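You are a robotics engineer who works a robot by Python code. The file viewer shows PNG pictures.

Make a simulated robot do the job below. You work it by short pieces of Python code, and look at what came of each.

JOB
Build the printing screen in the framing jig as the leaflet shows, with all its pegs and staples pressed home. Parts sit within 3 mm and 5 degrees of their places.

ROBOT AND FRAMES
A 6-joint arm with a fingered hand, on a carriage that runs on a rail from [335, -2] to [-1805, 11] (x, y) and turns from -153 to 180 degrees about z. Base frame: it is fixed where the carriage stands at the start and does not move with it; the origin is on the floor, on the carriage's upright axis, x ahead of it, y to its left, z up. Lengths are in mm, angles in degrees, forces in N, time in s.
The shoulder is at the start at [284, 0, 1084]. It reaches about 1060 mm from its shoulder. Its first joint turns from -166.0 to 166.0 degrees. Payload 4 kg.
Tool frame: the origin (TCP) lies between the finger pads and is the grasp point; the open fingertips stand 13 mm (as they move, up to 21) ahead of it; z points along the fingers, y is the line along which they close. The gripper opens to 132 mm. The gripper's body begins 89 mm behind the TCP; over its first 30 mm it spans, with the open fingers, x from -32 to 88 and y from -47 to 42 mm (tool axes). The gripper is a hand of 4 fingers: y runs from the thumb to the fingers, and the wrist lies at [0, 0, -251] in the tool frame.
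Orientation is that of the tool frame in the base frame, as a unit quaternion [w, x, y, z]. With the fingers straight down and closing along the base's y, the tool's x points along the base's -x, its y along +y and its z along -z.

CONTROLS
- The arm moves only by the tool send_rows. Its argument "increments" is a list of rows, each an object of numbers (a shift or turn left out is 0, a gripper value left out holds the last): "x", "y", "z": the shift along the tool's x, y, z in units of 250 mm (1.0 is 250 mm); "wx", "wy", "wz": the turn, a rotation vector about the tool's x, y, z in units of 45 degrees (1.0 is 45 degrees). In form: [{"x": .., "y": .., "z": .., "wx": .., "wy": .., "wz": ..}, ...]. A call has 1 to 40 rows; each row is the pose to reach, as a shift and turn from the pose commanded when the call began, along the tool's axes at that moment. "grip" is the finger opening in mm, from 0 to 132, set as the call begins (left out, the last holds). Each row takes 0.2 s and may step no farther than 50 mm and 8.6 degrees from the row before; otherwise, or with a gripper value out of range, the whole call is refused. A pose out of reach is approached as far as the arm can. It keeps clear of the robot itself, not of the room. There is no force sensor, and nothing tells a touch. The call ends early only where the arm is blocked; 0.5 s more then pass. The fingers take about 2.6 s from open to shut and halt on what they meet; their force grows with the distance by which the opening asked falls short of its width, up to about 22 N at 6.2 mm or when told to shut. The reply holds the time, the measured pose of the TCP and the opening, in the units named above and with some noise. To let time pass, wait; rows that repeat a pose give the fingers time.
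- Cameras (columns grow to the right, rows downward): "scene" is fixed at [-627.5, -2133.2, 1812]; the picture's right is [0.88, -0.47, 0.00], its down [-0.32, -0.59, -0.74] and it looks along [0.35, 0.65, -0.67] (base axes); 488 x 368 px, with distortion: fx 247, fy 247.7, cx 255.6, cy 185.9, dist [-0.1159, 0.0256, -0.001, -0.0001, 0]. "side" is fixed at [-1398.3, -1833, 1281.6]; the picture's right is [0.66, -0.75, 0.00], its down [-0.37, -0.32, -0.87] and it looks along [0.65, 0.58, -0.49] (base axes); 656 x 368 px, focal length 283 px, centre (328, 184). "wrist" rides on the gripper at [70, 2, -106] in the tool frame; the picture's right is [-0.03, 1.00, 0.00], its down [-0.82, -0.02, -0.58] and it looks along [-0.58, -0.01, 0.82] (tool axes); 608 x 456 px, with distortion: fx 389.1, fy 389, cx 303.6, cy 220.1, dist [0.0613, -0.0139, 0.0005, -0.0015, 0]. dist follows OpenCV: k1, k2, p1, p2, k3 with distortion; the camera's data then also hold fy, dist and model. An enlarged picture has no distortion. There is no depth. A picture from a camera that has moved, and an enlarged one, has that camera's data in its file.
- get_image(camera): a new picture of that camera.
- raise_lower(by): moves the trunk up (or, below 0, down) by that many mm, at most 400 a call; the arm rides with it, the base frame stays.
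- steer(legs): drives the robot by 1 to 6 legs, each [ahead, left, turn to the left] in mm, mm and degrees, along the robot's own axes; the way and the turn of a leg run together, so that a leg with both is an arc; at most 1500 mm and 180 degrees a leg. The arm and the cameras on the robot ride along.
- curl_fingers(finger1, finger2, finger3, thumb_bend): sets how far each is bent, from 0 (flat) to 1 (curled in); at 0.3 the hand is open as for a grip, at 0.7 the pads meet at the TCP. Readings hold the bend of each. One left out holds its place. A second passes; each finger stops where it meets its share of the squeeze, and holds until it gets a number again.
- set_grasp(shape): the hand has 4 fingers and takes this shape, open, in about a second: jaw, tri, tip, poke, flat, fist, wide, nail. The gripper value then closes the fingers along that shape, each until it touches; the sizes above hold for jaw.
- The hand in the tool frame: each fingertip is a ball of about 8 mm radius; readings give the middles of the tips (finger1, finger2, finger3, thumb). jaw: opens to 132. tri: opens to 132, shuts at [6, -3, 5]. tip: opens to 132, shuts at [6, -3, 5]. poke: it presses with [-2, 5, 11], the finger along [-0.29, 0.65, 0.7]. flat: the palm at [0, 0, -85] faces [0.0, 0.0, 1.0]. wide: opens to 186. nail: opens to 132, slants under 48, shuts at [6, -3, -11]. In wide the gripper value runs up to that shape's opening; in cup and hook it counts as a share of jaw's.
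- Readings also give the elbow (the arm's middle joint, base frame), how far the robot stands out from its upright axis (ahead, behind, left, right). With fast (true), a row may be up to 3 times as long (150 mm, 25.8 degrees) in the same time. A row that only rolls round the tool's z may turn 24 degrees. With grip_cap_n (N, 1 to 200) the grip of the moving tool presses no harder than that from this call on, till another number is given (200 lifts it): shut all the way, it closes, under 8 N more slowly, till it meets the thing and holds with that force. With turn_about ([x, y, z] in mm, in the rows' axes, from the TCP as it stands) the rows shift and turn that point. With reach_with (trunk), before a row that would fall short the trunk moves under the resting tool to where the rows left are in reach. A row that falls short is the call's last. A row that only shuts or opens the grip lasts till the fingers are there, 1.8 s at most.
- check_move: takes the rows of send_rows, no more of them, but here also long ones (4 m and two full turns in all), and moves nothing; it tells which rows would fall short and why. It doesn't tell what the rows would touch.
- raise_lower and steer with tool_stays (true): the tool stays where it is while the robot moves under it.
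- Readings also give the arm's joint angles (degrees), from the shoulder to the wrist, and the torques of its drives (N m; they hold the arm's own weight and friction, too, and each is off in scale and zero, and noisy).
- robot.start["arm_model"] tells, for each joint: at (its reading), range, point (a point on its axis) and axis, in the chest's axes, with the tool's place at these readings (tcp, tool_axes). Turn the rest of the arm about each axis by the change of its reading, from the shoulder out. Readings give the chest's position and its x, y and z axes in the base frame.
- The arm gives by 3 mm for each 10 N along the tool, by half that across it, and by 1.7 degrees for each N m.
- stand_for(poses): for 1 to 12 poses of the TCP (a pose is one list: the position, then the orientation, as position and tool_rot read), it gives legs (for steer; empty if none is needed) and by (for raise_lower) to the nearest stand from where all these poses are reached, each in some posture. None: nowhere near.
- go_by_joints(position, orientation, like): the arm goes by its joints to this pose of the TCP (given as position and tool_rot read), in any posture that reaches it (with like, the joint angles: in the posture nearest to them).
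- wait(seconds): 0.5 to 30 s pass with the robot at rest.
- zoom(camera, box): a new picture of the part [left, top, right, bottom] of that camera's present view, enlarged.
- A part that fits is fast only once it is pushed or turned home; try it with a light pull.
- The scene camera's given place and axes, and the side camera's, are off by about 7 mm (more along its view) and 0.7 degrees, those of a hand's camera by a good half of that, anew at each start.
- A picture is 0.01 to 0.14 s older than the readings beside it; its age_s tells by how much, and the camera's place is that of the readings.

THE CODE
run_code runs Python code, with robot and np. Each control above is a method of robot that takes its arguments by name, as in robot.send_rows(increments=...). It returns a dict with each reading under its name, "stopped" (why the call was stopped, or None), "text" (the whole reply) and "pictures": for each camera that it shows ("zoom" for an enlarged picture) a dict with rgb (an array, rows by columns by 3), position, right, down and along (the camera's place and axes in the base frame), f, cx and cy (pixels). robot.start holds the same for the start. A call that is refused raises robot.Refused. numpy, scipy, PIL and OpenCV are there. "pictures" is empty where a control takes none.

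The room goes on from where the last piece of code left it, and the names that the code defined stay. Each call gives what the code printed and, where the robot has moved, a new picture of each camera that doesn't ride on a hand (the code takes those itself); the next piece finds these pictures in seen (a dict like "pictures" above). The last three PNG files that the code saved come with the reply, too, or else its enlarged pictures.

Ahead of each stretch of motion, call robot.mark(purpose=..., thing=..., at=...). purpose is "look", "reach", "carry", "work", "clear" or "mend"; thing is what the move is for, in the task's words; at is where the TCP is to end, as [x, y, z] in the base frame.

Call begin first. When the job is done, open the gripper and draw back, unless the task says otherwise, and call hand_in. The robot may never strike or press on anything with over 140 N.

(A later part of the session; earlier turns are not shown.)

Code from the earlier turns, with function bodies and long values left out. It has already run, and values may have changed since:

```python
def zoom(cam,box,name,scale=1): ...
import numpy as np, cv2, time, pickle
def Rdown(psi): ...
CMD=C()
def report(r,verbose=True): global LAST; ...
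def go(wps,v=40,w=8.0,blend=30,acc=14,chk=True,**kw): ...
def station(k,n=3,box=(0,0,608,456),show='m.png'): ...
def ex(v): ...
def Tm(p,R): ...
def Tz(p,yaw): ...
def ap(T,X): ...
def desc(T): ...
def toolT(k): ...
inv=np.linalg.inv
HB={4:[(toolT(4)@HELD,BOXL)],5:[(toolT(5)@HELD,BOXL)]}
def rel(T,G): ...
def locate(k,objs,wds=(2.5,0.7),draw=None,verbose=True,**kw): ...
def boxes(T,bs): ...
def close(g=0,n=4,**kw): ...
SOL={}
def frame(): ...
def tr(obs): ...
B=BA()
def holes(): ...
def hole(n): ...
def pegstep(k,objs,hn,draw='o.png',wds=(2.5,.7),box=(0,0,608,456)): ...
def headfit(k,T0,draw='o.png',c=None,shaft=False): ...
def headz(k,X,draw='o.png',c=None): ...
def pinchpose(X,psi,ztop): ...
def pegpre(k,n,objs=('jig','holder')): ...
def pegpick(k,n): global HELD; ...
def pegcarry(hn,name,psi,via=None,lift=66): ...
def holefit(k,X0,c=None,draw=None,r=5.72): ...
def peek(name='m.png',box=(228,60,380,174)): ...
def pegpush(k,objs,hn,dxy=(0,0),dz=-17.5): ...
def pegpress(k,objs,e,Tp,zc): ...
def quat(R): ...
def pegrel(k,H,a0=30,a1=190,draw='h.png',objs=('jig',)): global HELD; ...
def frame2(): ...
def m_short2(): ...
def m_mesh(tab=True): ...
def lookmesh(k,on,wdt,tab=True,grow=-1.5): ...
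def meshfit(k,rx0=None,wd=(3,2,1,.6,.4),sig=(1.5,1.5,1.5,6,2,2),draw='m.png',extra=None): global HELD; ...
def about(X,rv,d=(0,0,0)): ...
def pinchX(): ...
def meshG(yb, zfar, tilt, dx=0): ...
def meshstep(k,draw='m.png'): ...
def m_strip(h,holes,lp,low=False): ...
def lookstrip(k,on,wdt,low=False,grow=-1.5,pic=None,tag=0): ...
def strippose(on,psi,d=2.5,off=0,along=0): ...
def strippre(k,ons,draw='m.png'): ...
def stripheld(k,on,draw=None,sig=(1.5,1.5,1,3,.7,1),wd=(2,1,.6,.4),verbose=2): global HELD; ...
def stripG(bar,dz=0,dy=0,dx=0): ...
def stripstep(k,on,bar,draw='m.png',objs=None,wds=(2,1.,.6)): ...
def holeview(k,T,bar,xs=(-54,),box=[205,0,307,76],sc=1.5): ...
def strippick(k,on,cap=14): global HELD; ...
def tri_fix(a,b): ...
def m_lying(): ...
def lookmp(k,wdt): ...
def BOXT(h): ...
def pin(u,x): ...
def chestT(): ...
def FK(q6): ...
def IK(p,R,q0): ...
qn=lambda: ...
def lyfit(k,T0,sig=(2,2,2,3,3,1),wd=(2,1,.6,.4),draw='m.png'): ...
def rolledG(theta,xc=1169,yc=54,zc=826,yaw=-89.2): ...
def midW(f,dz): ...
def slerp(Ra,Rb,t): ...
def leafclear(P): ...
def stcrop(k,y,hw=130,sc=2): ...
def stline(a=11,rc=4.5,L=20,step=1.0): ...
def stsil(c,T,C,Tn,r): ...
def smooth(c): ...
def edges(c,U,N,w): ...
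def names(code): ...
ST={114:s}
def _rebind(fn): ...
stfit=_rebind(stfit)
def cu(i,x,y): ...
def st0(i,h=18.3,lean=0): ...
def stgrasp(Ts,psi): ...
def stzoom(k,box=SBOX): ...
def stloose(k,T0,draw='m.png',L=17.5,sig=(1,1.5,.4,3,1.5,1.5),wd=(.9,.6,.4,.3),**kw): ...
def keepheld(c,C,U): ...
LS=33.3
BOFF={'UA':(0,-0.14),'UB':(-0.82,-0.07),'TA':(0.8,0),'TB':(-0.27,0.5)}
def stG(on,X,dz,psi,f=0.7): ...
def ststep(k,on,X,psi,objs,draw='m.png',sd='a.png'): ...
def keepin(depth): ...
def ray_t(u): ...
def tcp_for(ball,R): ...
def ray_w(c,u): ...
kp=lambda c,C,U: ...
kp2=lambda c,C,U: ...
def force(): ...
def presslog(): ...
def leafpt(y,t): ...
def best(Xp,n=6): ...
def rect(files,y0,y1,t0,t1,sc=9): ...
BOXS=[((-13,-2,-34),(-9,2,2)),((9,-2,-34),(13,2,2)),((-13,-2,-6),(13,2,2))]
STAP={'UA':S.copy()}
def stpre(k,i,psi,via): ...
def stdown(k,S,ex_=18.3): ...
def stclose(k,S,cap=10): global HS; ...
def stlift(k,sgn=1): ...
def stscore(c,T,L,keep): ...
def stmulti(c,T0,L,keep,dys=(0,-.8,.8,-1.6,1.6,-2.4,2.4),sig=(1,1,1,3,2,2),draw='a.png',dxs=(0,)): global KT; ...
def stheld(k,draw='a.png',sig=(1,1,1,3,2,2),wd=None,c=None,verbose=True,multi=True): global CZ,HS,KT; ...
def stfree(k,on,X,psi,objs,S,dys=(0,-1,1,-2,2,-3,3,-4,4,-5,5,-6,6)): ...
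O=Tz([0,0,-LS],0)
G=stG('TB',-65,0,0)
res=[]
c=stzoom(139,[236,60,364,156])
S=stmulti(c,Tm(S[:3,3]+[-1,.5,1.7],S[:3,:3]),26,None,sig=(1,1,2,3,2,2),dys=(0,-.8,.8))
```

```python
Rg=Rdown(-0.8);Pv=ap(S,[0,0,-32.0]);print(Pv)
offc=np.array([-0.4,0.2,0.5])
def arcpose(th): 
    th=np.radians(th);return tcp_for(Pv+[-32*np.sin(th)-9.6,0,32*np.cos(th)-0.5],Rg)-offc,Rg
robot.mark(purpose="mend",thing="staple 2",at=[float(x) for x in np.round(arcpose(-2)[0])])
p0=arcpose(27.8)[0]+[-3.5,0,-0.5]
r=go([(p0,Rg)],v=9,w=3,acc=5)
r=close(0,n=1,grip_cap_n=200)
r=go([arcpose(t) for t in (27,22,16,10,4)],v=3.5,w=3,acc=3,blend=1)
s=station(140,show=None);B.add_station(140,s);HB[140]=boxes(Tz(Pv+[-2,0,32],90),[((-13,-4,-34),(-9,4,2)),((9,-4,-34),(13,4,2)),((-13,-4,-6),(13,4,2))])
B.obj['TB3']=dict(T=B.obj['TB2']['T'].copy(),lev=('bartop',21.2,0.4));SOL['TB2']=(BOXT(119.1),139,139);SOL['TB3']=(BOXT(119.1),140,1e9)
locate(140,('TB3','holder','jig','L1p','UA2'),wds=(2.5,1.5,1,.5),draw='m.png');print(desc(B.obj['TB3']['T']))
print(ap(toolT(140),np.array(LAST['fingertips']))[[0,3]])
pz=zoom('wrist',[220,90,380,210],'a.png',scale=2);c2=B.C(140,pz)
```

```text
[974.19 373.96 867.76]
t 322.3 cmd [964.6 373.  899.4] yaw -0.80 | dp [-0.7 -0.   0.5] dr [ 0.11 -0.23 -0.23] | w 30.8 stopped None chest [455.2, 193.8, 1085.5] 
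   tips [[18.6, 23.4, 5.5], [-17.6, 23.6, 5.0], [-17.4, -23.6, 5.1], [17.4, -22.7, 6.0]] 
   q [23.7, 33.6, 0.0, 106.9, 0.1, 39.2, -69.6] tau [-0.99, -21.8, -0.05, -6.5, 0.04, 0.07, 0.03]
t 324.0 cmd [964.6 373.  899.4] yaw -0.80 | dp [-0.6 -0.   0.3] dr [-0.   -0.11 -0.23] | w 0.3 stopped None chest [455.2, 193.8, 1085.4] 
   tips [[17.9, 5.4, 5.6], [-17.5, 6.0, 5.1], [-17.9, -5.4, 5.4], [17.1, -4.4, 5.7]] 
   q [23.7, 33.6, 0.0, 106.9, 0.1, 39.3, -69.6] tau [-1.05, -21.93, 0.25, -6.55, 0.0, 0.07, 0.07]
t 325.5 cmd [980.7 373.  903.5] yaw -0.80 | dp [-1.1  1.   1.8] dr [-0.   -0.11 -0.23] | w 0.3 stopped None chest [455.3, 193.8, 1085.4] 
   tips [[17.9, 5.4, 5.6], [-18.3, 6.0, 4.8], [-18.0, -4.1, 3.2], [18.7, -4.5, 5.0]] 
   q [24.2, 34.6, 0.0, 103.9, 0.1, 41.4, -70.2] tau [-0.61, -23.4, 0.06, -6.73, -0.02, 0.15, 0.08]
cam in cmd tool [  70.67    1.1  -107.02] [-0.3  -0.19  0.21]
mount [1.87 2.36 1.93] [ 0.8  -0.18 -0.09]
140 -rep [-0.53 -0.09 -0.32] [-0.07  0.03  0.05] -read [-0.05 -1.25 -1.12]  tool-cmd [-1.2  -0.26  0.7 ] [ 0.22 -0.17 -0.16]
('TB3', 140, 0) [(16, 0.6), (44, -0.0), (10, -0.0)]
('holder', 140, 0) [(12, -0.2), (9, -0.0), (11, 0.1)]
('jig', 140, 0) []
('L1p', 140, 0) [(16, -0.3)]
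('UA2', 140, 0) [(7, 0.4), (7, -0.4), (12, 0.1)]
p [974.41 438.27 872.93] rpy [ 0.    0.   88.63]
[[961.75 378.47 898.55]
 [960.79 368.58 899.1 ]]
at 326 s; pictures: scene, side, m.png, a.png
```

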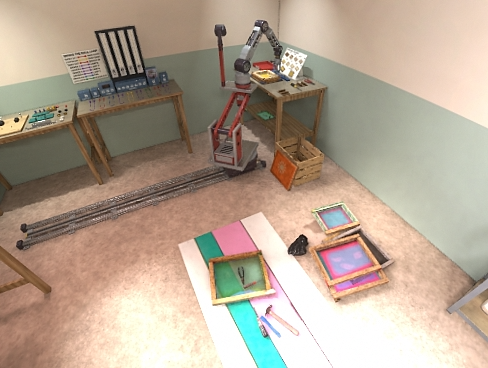

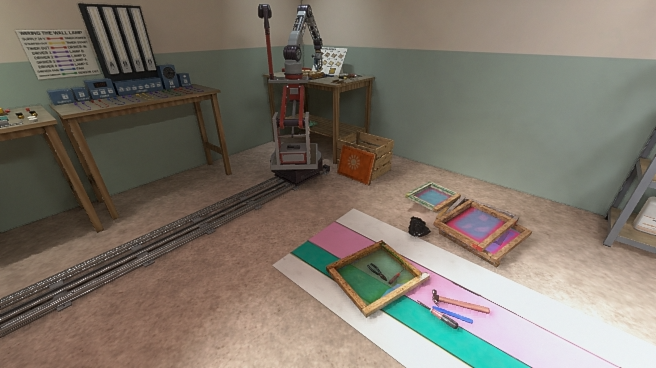

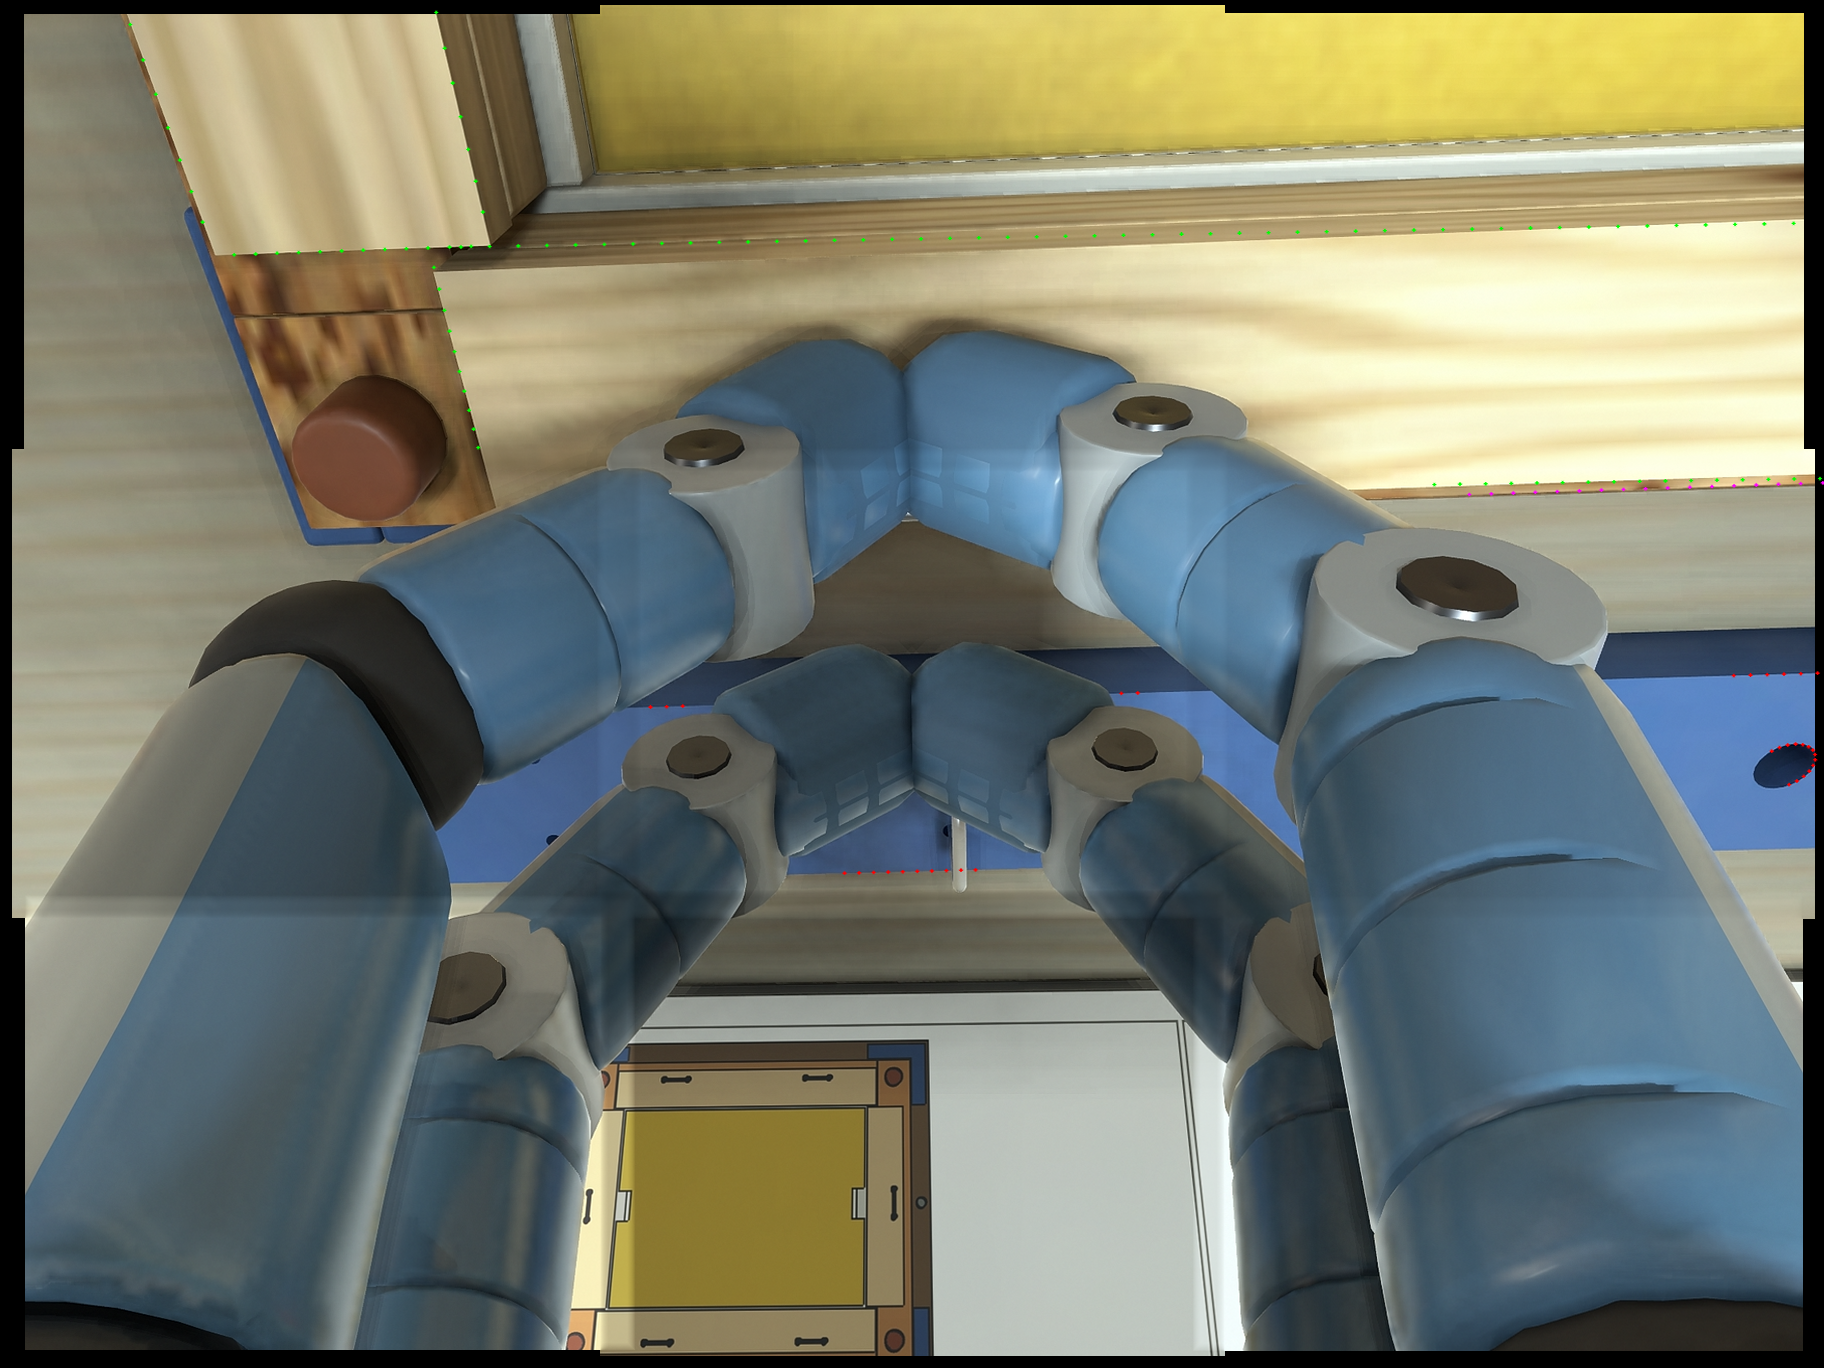

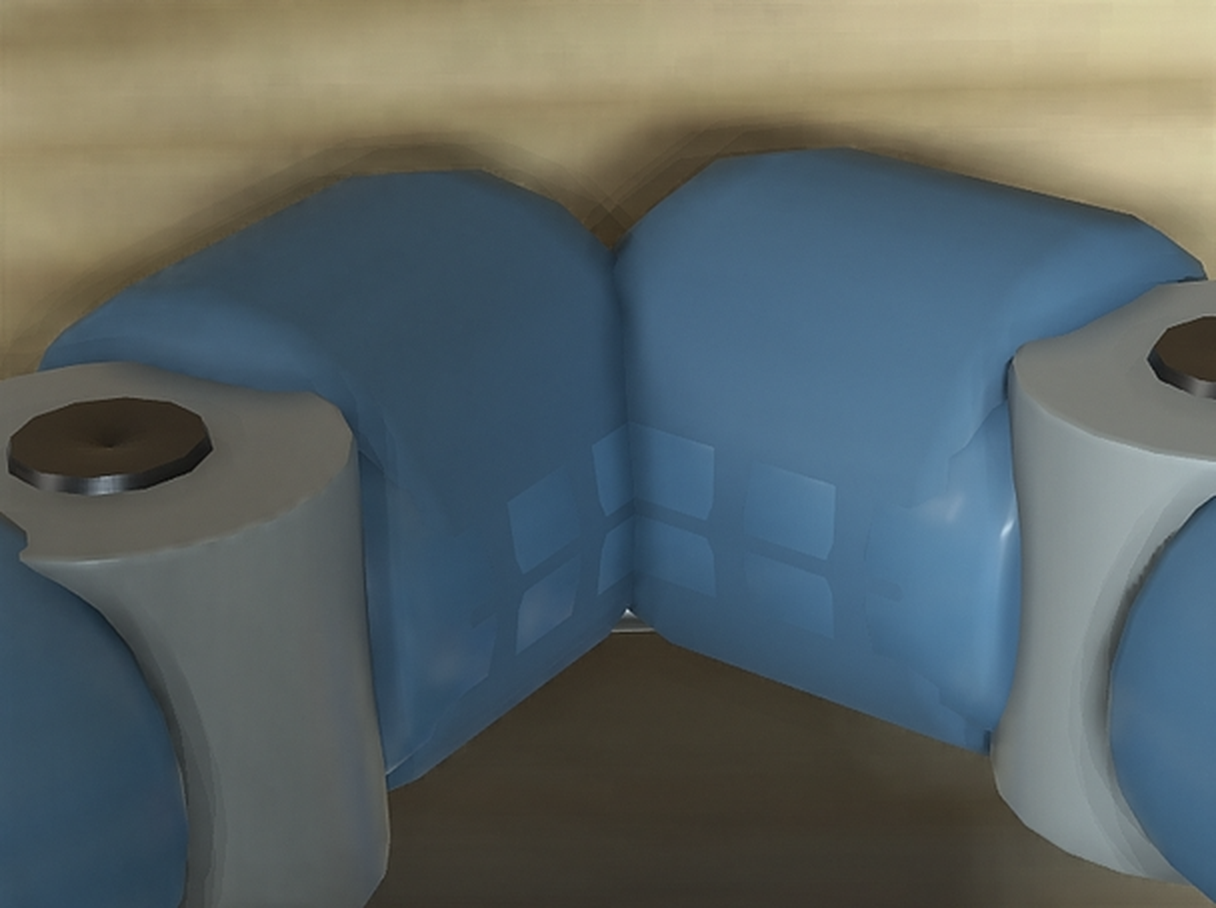

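```python
B.eo.pop(('TB3',140,0));B.obj['TB3']['T']=B.obj['TB']['T']@Tz([0,-0.3,0],0.2)
locate(140,('TB3','holder','jig','L1p','UA2'),wds=(1.5,1,.5),draw='m.png');print(desc(B.obj['TB3']['T']),'holes',ap(B.obj['TB3']['T'],[-65,0,0]))
c2=B.C(140,pz);o,d=ray_w(c2,(630,633));print([np.round(o+d/d[2]*(z-o[2]),2) for z in (903,901.5,900,898,896)],d)
print(ap(toolT(140),np.array([18,0.3,5.3])))
```

```text
mount [1.87 2.36 1.93] [ 0.8  -0.18 -0.09]
140 -rep [-0.52 -0.09 -0.34] [-0.07  0.03  0.05] -read [-0.05 -1.25 -1.14]  tool-cmd [-1.19 -0.27  0.68] [ 0.22 -0.17 -0.16]
('holder', 140, 0) [(12, -0.2), (9, 0.0), (11, 0.1)]
('jig', 140, 0) []
('L1p', 140, 0) [(16, -0.3)]
('UA2', 140, 0) [(7, 0.4), (7, -0.4), (12, 0.1)]
('TB3', 140, 0) [(15, -0.1), (47, 0.0), (8, -0.0)]
p [974.65 438.64 873.26] rpy [-0.   -0.   89.71] holes [974.32 373.65 873.26]
[array([969.17, 374.11, 903.  ]), array([969.96, 374.07, 901.5 ]), array([970.76, 374.04, 900.  ]), array([971.81, 373.99, 898.  ]), array([972.87, 373.94, 896.  ])] [ 0.47 -0.02 -0.88]
[961.58 373.37 898.8 ]
at 326 s; pictures: m.png
```

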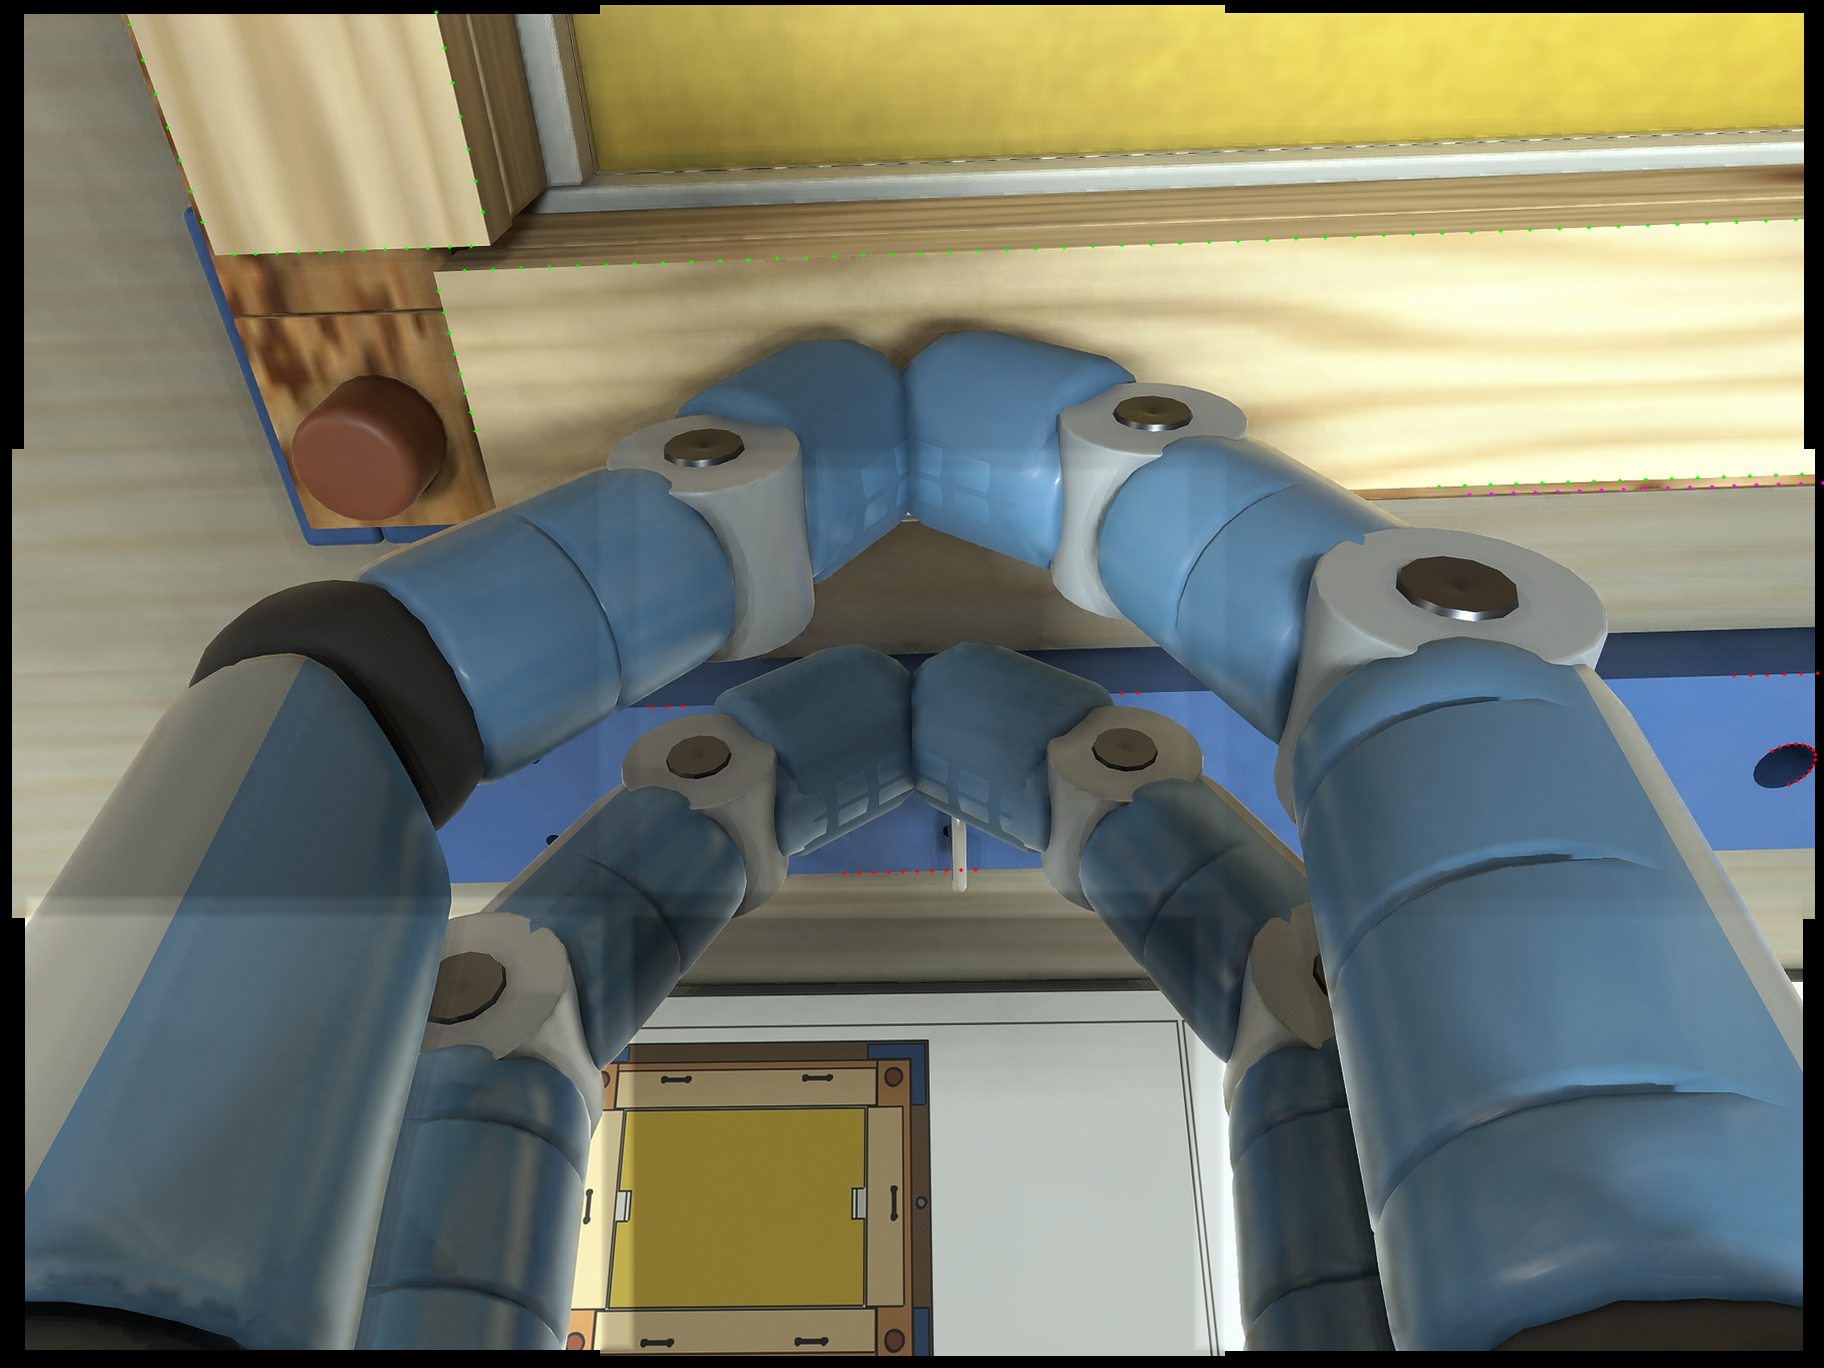

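```python
r=close(30,n=1)
s=station(141,show=None);B.add_station(141,s);HB[141]=boxes(Tz([968,374,899],90),[((-13,-9,-34),(-9,9,2)),((9,-9,-34),(13,9,2)),((-13,-9,-6),(13,9,2))])
locate(141,('TB3','holder','jig','L1p','UA2'),wds=(1.5,1,.5),draw=None);print(desc(B.obj['TB3']['T']),'holes',ap(B.obj['TB3']['T'],[-65,0,0]))
pz=zoom('wrist',[236,100,364,196],'m.png',scale=2);c=B.C(141,pz)
def stsearch(c,tip,yaw,angs,dpts=(0,),L=26,draw='a.png'):
    O=Tz([0,0,-LS],0);res=[]
    for ang in angs:
      for dpt in dpts:
        T0=Tz(np.array(tip)+[0,0,dpt],yaw)@Tm(np.zeros(3),ex([-np.radians(ang),0,0]))@inv(O)
        T,sh=stfit([(c,None)],T0,L=L,sig=(1,1,2,3,2,2),wd=(.9,.5,.3),verbose=False);res.append((stscore(c,T,L,None),T))
    res.sort(key=lambda a:-a[0]);S,sh=stfit([(c,None)],res[0][1],L=L,sig=(1,1,2,3,2,2),wd=(.4,.3),draw=draw)
    print([float(round(a[0],1)) for a in res][:6],'tips',ap(S,[0,0,-LS]).round(2));return S
S=stsearch(c,[975.5,374,866],89.6,np.arange(4,30,2.),(-2,1),L=23)
```

```text
t 326.6 cmd [980.7 373.  903.5] yaw -0.80 | dp [-1.2  1.1  2.3] dr [-0.   -0.11 -0.23] | w 29.7 stopped None chest [455.2, 193.8, 1085.4] 
   tips [[18.2, 22.8, 5.0], [-17.7, 23.5, 4.1], [-18.0, -22.7, 5.5], [18.5, -22.9, 5.1]] 
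   q [24.2, 34.6, 0.0, 103.9, 0.1, 41.4, -70.1] tau [-0.82, -22.26, 0.06, -6.64, -0.02, 0.13, 0.08]
cam in cmd tool [  70.87    1.1  -107.42] [-0.31 -0.24  0.22]
mount [1.87 2.35 1.93] [ 0.8  -0.18 -0.09]
141 -rep [-0.54 -0.05 -0.13] [-0.05  0.04  0.06] -read [-0.11 -1.26 -1.  ]  tool-cmd [-1.35 -0.18  1.32] [ 0.25 -0.2  -0.17]
('TB3', 141, 0) [(10, -0.1), (47, 0.0), (5, -0.1)]
('holder', 141, 0) [(29, -0.0), (15, 0.0)]
('jig', 141, 0) []
('L1p', 141, 0) [(11, -0.4)]
('UA2', 141, 0) [(7, 0.3), (7, -0.3), (12, 0.1)]
p [974.61 438.7  873.34] rpy [-0.   -0.   89.71] holes [974.28 373.7  873.34]
p [973.62 374.01 891.69] rpy [-0.1  -0.08 89.77] shape [11.    5.    1.27] n 117 med 0.015 sd [0.02 0.07 0.13 0.27 0.08 0.08]
[13.5, 13.5, 13.5, 12.2, 11.0, 9.8] tips [973.68 374.05 858.39]
at 327 s; pictures: scene, side, m.png, a.png
```

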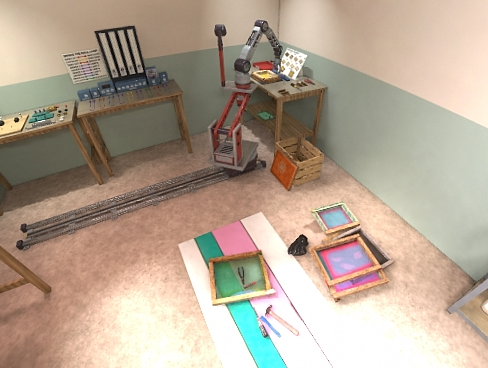

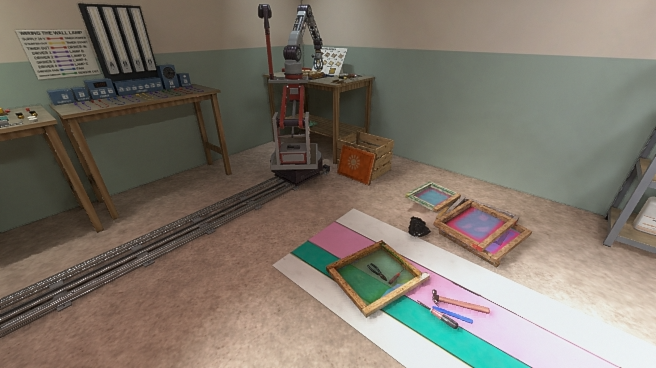

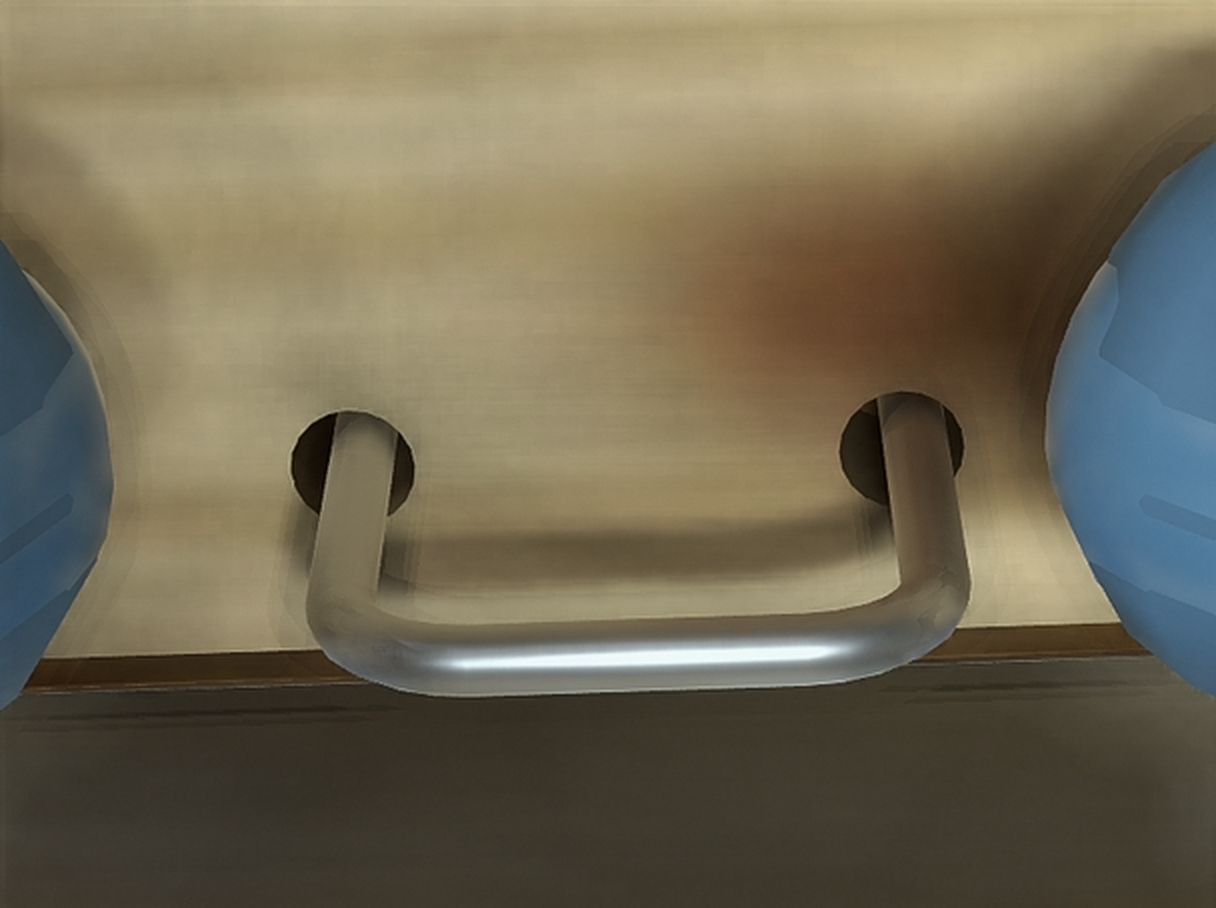

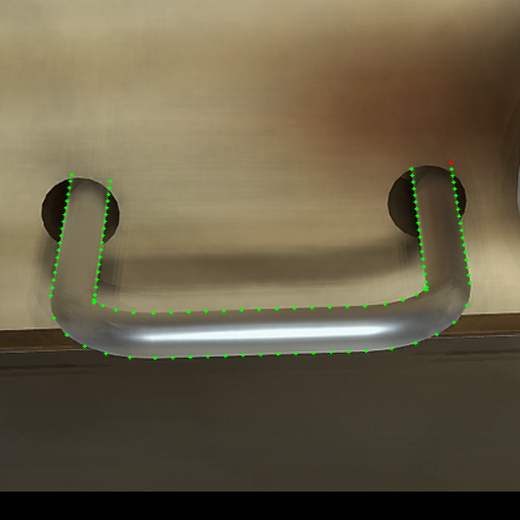

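```python
def stover(k,S,Rg,objs,offc,h=12.6):
    pt=tcp_for(S[:3,3]+[0,0,h+0.4],Rg)-offc
    r=go([(pt,Rg)],v=9,w=3,acc=5,verbose=False)
    r=close(0,n=1,grip_cap_n=200)
    s=station(k,show=None);B.add_station(k,s);HB[k]=boxes(S,BOXS)
    locate(k,objs,wds=(2,1,.5),draw=None,verbose=False)
    bc=ap(toolT(k),[17.9,0.2,5.3]);print('balls',bc.round(2),'minus crown',(bc-S[:3,3]).round(2));return bc
def stpress(S,bc,zend=884.0):
    d=S[:3,3]-bc;d[2]=0;p1=CMD.p+0.8*d
    zc=CMD.p[2]-(bc[2]-S[2,3]-9.7)
    r=go([(np.r_[p1[:2],zc+0.5],CMD.R),(np.r_[p1[:2],zend+5],CMD.R)],v=3.5,w=3,acc=3,blend=1);presslog()
    r=go([(np.r_[p1[:2],zend],CMD.R)],v=3.5,w=3,acc=3);presslog()
robot.mark(purpose="reach",thing="staple 2",at=[992,374,909])
OB=('TB3','holder','jig','L1p','UA2')
bc=stover(142,S,Rdown(-0.3),OB,np.array([-0.8,0,0.7]))
zoom('wrist',[220,70,380,190],'m.png',scale=1);None
```

```text
t 329.1 cmd [992.4 373.4 908.8] yaw -0.30 | dp [-0.2  0.1  2.4] dr [ 0.11 -0.11 -0.27] | w 0.2 stopped None chest [455.2, 193.8, 1085.4] 
   tips [[18.2, 5.0, 5.5], [-18.2, 4.9, 4.7], [-18.6, -5.2, 5.7], [17.9, -4.6, 4.4]] 
   q [24.6, 35.3, 0.0, 101.4, 0.1, 43.2, -71.0] tau [-1.04, -22.75, -0.05, -6.87, -0.06, 0.12, 0.09]
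cam in cmd tool [  70.33    1.82 -106.91] [-0.11 -0.21  0.12]
balls [974.11 373.71 904.94] minus crown [ 0.49 -0.3  13.25]
at 329 s; pictures: scene, side, m.png
```

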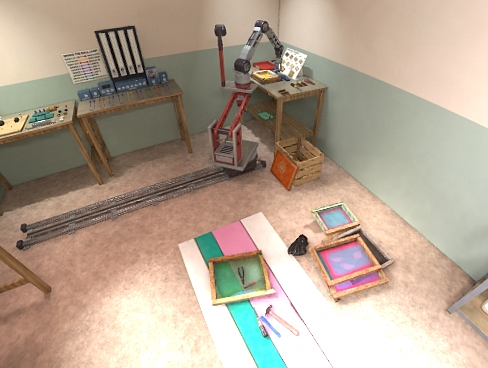

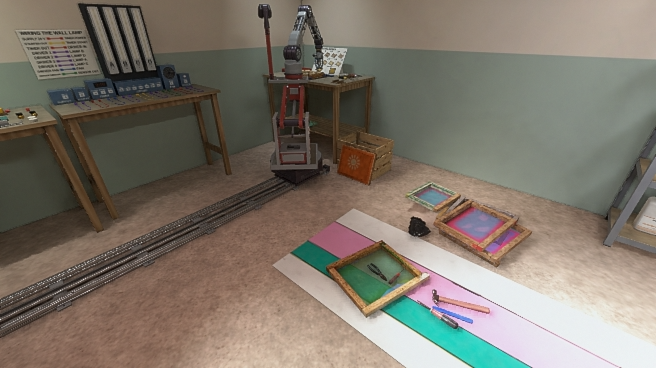

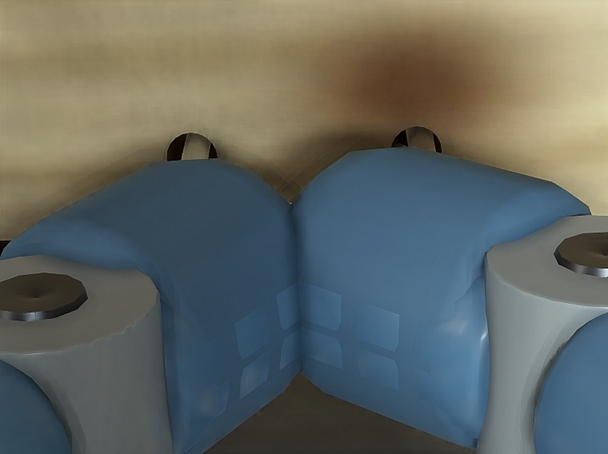

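```python
robot.mark(purpose="work",thing="staple 2",at=[992,374,896])
stpress(S,bc,zend=883.5)
```

```text
t 330.7 cmd [992.  373.6 888.5] yaw -0.30 | dp [-1.8  0.9  9.4] dr [ 0.11 -0.   -0.27] | w 0.2 stopped None chest [454.7, 193.6, 1085.7] 
   tips [[18.1, 5.2, 5.1], [-17.7, 5.2, 4.0], [-18.6, -5.2, 5.7], [17.9, -4.6, 4.4]] 
   q [24.6, 36.6, 0.0, 101.4, 0.2, 42.1, -71.0] tau [0.84, -12.9, -0.08, -3.15, -0.46, -0.8, 0.01]
   cmd 888.5 read 897.9 tau -12.9
t 331.4 cmd [992.  373.6 883.5] yaw -0.30 | dp [-0.4  1.6 12.6] dr [ 0.12  0.23 -0.16] | w 0.2 stopped None chest [455.4, 193.2, 1084.5] 
   tips [[18.1, 5.2, 5.1], [-17.7, 5.2, 4.0], [-18.6, -5.2, 5.7], [17.7, -3.9, 4.8]] 
   q [24.6, 36.9, 0.0, 101.0, 0.3, 42.5, -71.1] tau [-1.16, -7.48, 0.06, -1.53, -0.1, -1.45, 0.11]
   cmd 883.5 read 896.1 tau -7.5
at 331 s; pictures: scene, side
```

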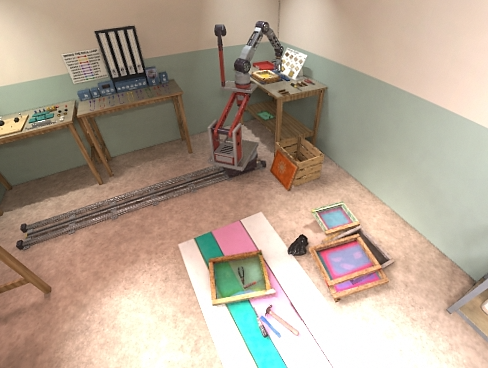

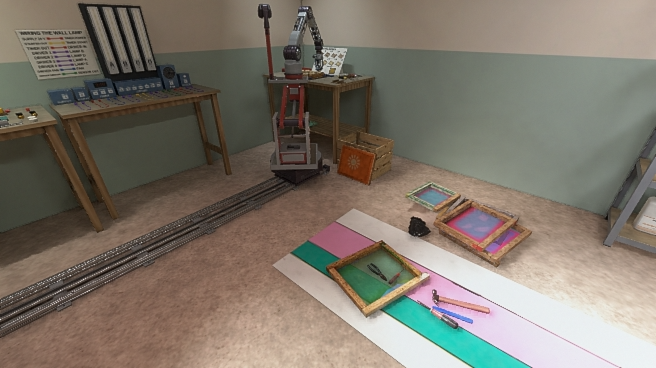

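```python
def stclear(k,on,X,psi,objs,name):
    d=-CMD.R[:,0]*6;d[2]=0
    r=go([(np.r_[CMD.p[:2],903.],CMD.R)],v=9,w=3,acc=6,verbose=False)
    r=go([(np.r_[CMD.p[:2],910.]+d,CMD.R)],v=9,w=3,acc=6,grip=36)
    s=station(k,show=None);B.add_station(k,s);G=stG(on,X,0,psi,f=0);S0=Tz(np.r_[G[:2,3],884.6],np.degrees(np.arctan2(G[1,0],G[0,0])));HB[k]=boxes(S0,BOXS)
    locate(k,objs,wds=(2,1,.5),draw=None)
    c=stzoom(k,[236,70,364,166]);S=stmulti(c,S0,12,None,sig=(1,1,2,2,2,2),dys=(0,-.7,.7,-1.4,1.4));print(name,desc(S));STAP[name]=S;return S
robot.mark(purpose="clear",thing="staple 2",at=[998,374,910])
S=stclear(143,'TB3',-65,0,OB,'TB-') if BOFF.setdefault('TB3',(-0.65,0.3)) else None
```

```text
t 333.4 cmd [998.  373.6 910. ] yaw -0.30 | dp [-0.   0.9  1.3] dr [-0.   -0.23 -0.27] | w 32.7 stopped None chest [455.6, 192.2, 1084.9] 
   tips [[18.2, 24.7, 4.7], [-17.3, 24.3, 4.8], [-18.3, -24.6, 4.5], [18.1, -24.0, 5.3]] 
   q [24.7, 35.7, 0.0, 100.5, -0.1, 43.6, -70.9] tau [-1.01, -22.44, 0.17, -6.96, -0.05, 0.02, 0.08]
cam in cmd tool [  71.13    1.51 -107.1 ] [-0.06 -0.29  0.27]
mount [1.87 2.34 1.92] [ 0.8  -0.18 -0.09]
143 -rep [-0.36 -0.09 -0.05] [-0.   -0.03  0.05] -read [-1.2  -1.13 -0.06]  tool-cmd [-1.22 -0.25  1.24] [ 0.05 -0.32 -0.22]
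('TB3', 143, 0) [(9, 0.2), (10, 0.1), (31, -0.0), (46, -0.1), (12, -0.1)]
('holder', 143, 0) [(16, -0.1), (34, 0.1)]
('jig', 143, 0) [(4, 0.5), (35, 0.7)]
('L1p', 143, 0) [(33, -0.3)]
('UA2', 143, 0) [(1, -0.1), (12, 0.4)]
scores [np.float64(13.4), np.float64(13.4), np.float64(13.4), np.float64(9.8), np.float64(9.0)]
TB- p [973.66 374.03 884.62] rpy [ 0.11  0.08 89.71]
at 333 s; pictures: scene, side, a.png
```

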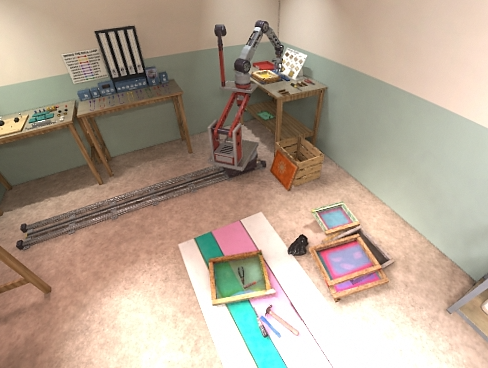

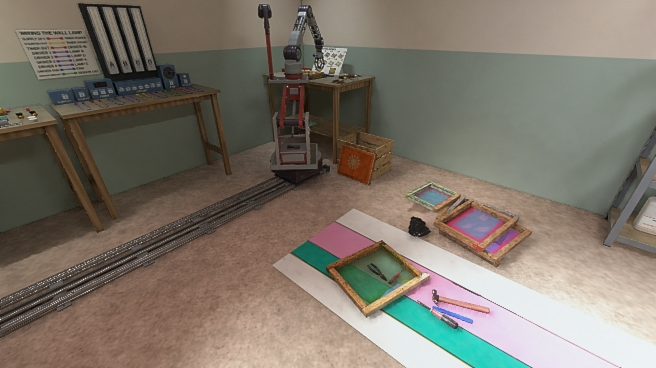

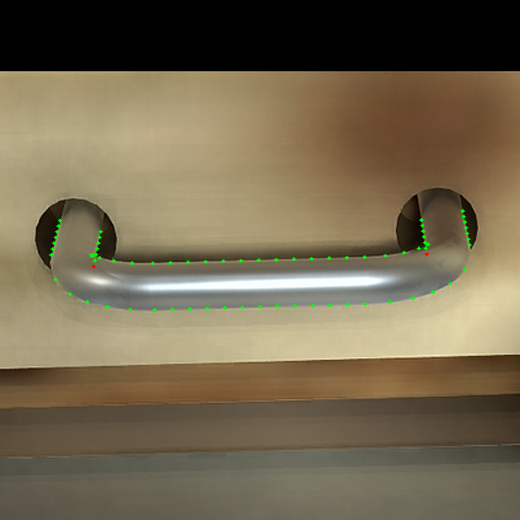

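```python
robot.mark(purpose="reach",thing="staple 3",at=[1062,321,872])
S=stpre(144,2,-90.4,lambda pg,Rg:[(np.array([1040,340,906.]),Rdown(-62))])
```

```text
t 336.9 cmd [1062.2  320.9  871.7] yaw -90.40 | dp [-1.8  0.   1.3] dr [-0.24 -0.24 -0.09] | w 35.7 stopped None chest [455.6, 192.2, 1085.0] 
   tips [[17.9, 26.5, 4.3], [-18.1, 25.8, 4.9], [-18.6, -25.8, 4.9], [18.5, -25.8, 5.5]] 
   q [31.1, 44.0, 0.0, 91.1, -0.4, 44.7, 12.7] tau [-0.86, -26.09, -0.04, -7.09, -0.03, 0.05, 0.04]
cam in cmd tool [  69.81    0.33 -106.58] [-0.32 -0.19  0.05]
mount [1.87 2.34 1.92] [ 0.8  -0.18 -0.09]
144 -rep [-0.22 -0.11 -0.17] [-0.01 -0.   -0.01] -read [ 0.91 -0.36 -0.83]  tool-cmd [-0.87 -0.36  0.45] [-0.2  -0.31 -0.06]
('holder', 144, 0) [(26, -0.1), (31, 0.1), (13, 0.0)]
('jig', 144, 0) [(3, 0.0)]
p [1062.68  339.32  854.96] rpy [-1.89  0.05 -0.37] shape [11.    5.    1.27] n 97 med 0.02 sd [0.02 0.05 0.14 0.24 0.11 0.08]
in tool p [18.86  1.13 17.15] rpy [178.31  -0.36  89.91]
at 337 s; pictures: scene, side, a.png, m.png
```

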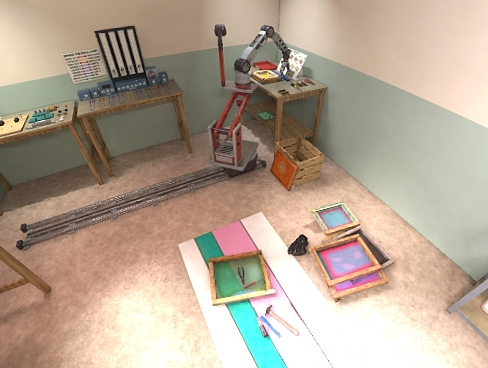

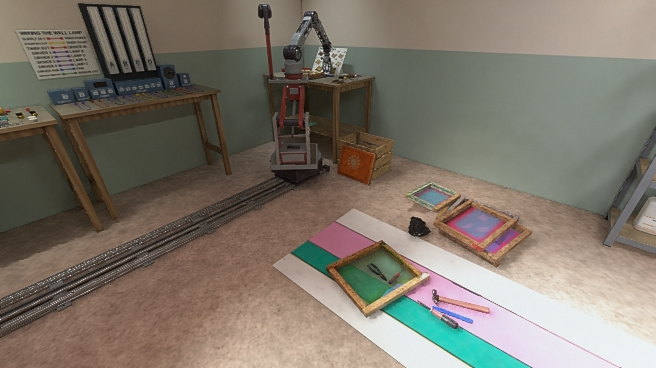

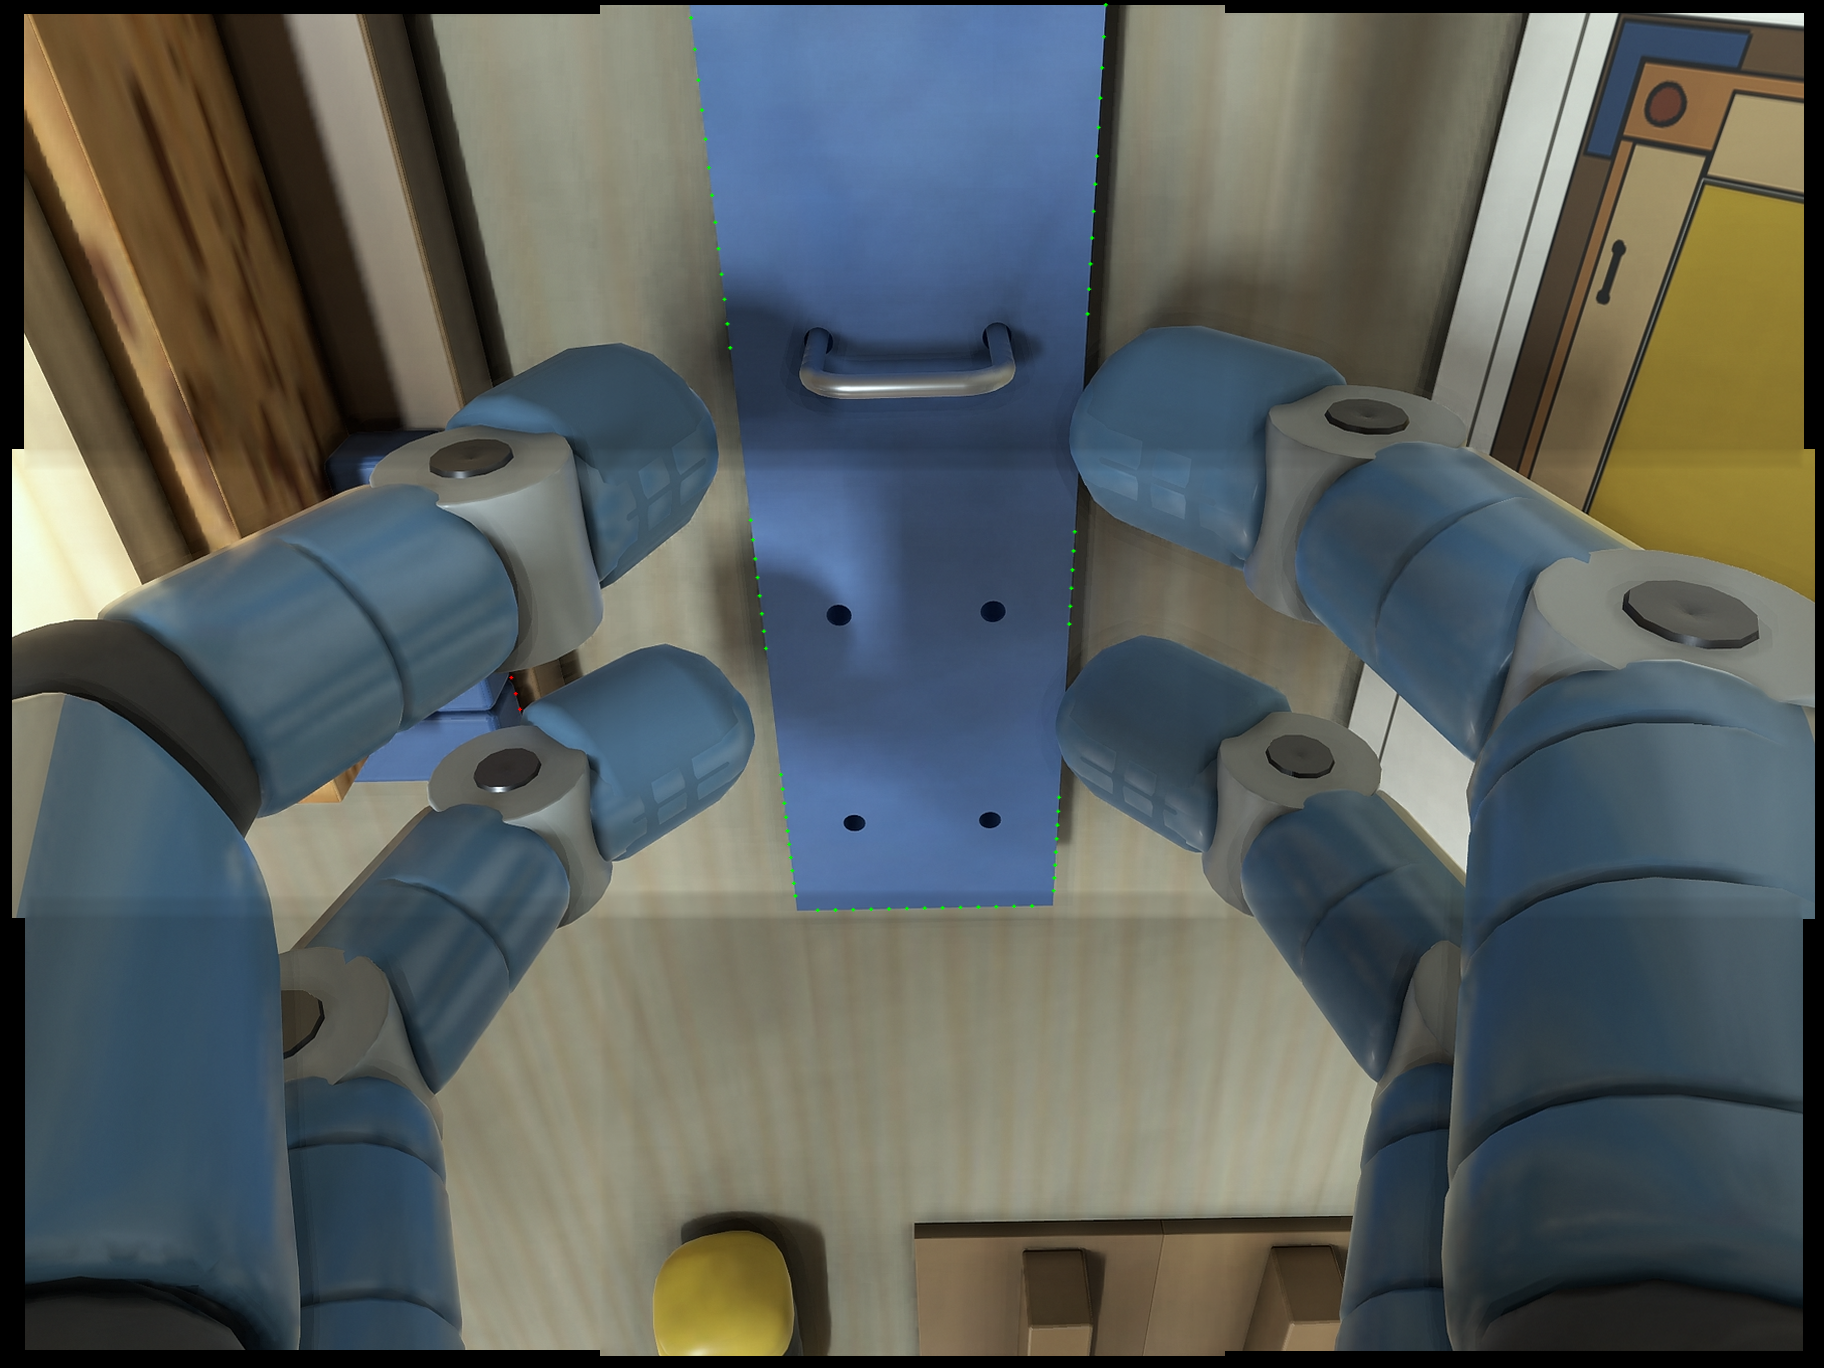

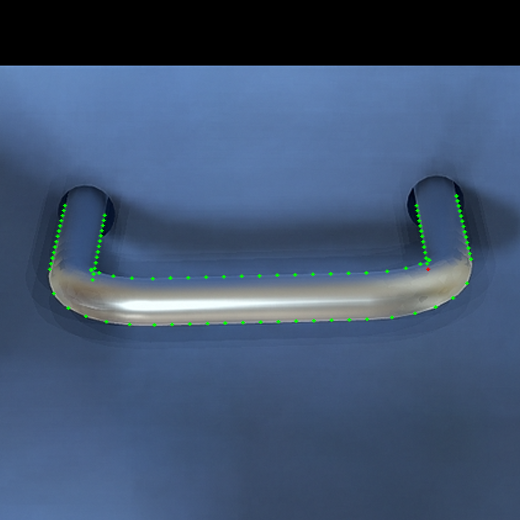

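```python
import inspect
S=stdown(145,S,ex_=17.9)
```

```text
t 338.0 cmd [1062.9  321.6  851.3] yaw -90.40 | dp [ 0.5 -0.1 -0.7] dr [-0.24 -0.24 -0.09] | w 35.7 stopped None chest [455.7, 192.2, 1084.9] 
   tips [[17.9, 26.5, 4.3], [-18.1, 25.8, 4.9], [-18.6, -25.8, 4.9], [18.5, -25.8, 5.5]] 
   q [31.1, 46.1, 0.0, 90.8, -0.4, 42.9, 12.7] tau [-0.78, -26.58, 0.13, -6.62, 0.04, 0.05, 0.05]
cam in cmd tool [  69.51    1.85 -104.32] [-0.3  -0.14 -0.  ]
mount [1.87 2.34 1.92] [ 0.8  -0.18 -0.09]
145 -rep [-0.36  0.    1.56] [-0.03  0.01  0.  ] -read [-0.   -0.4   0.56]  tool-cmd [ 0.53 -0.51 -0.12] [-0.17 -0.29  0.  ]
('holder', 145, 0) [(28, 0.1), (27, -0.1), (13, 0.0)]
p [1062.7   339.16  854.86] rpy [-1.8   0.11 -0.34] shape [11.    5.    1.27] n 98 med 0.021 sd [0.02 0.05 0.11 0.25 0.11 0.08]
in tool p [18.04 -0.8  -3.76] rpy [178.37  -0.41  89.94]
leg at pads [17.82 -0.86  4.23]
at 338 s; pictures: scene, side, m.png
```

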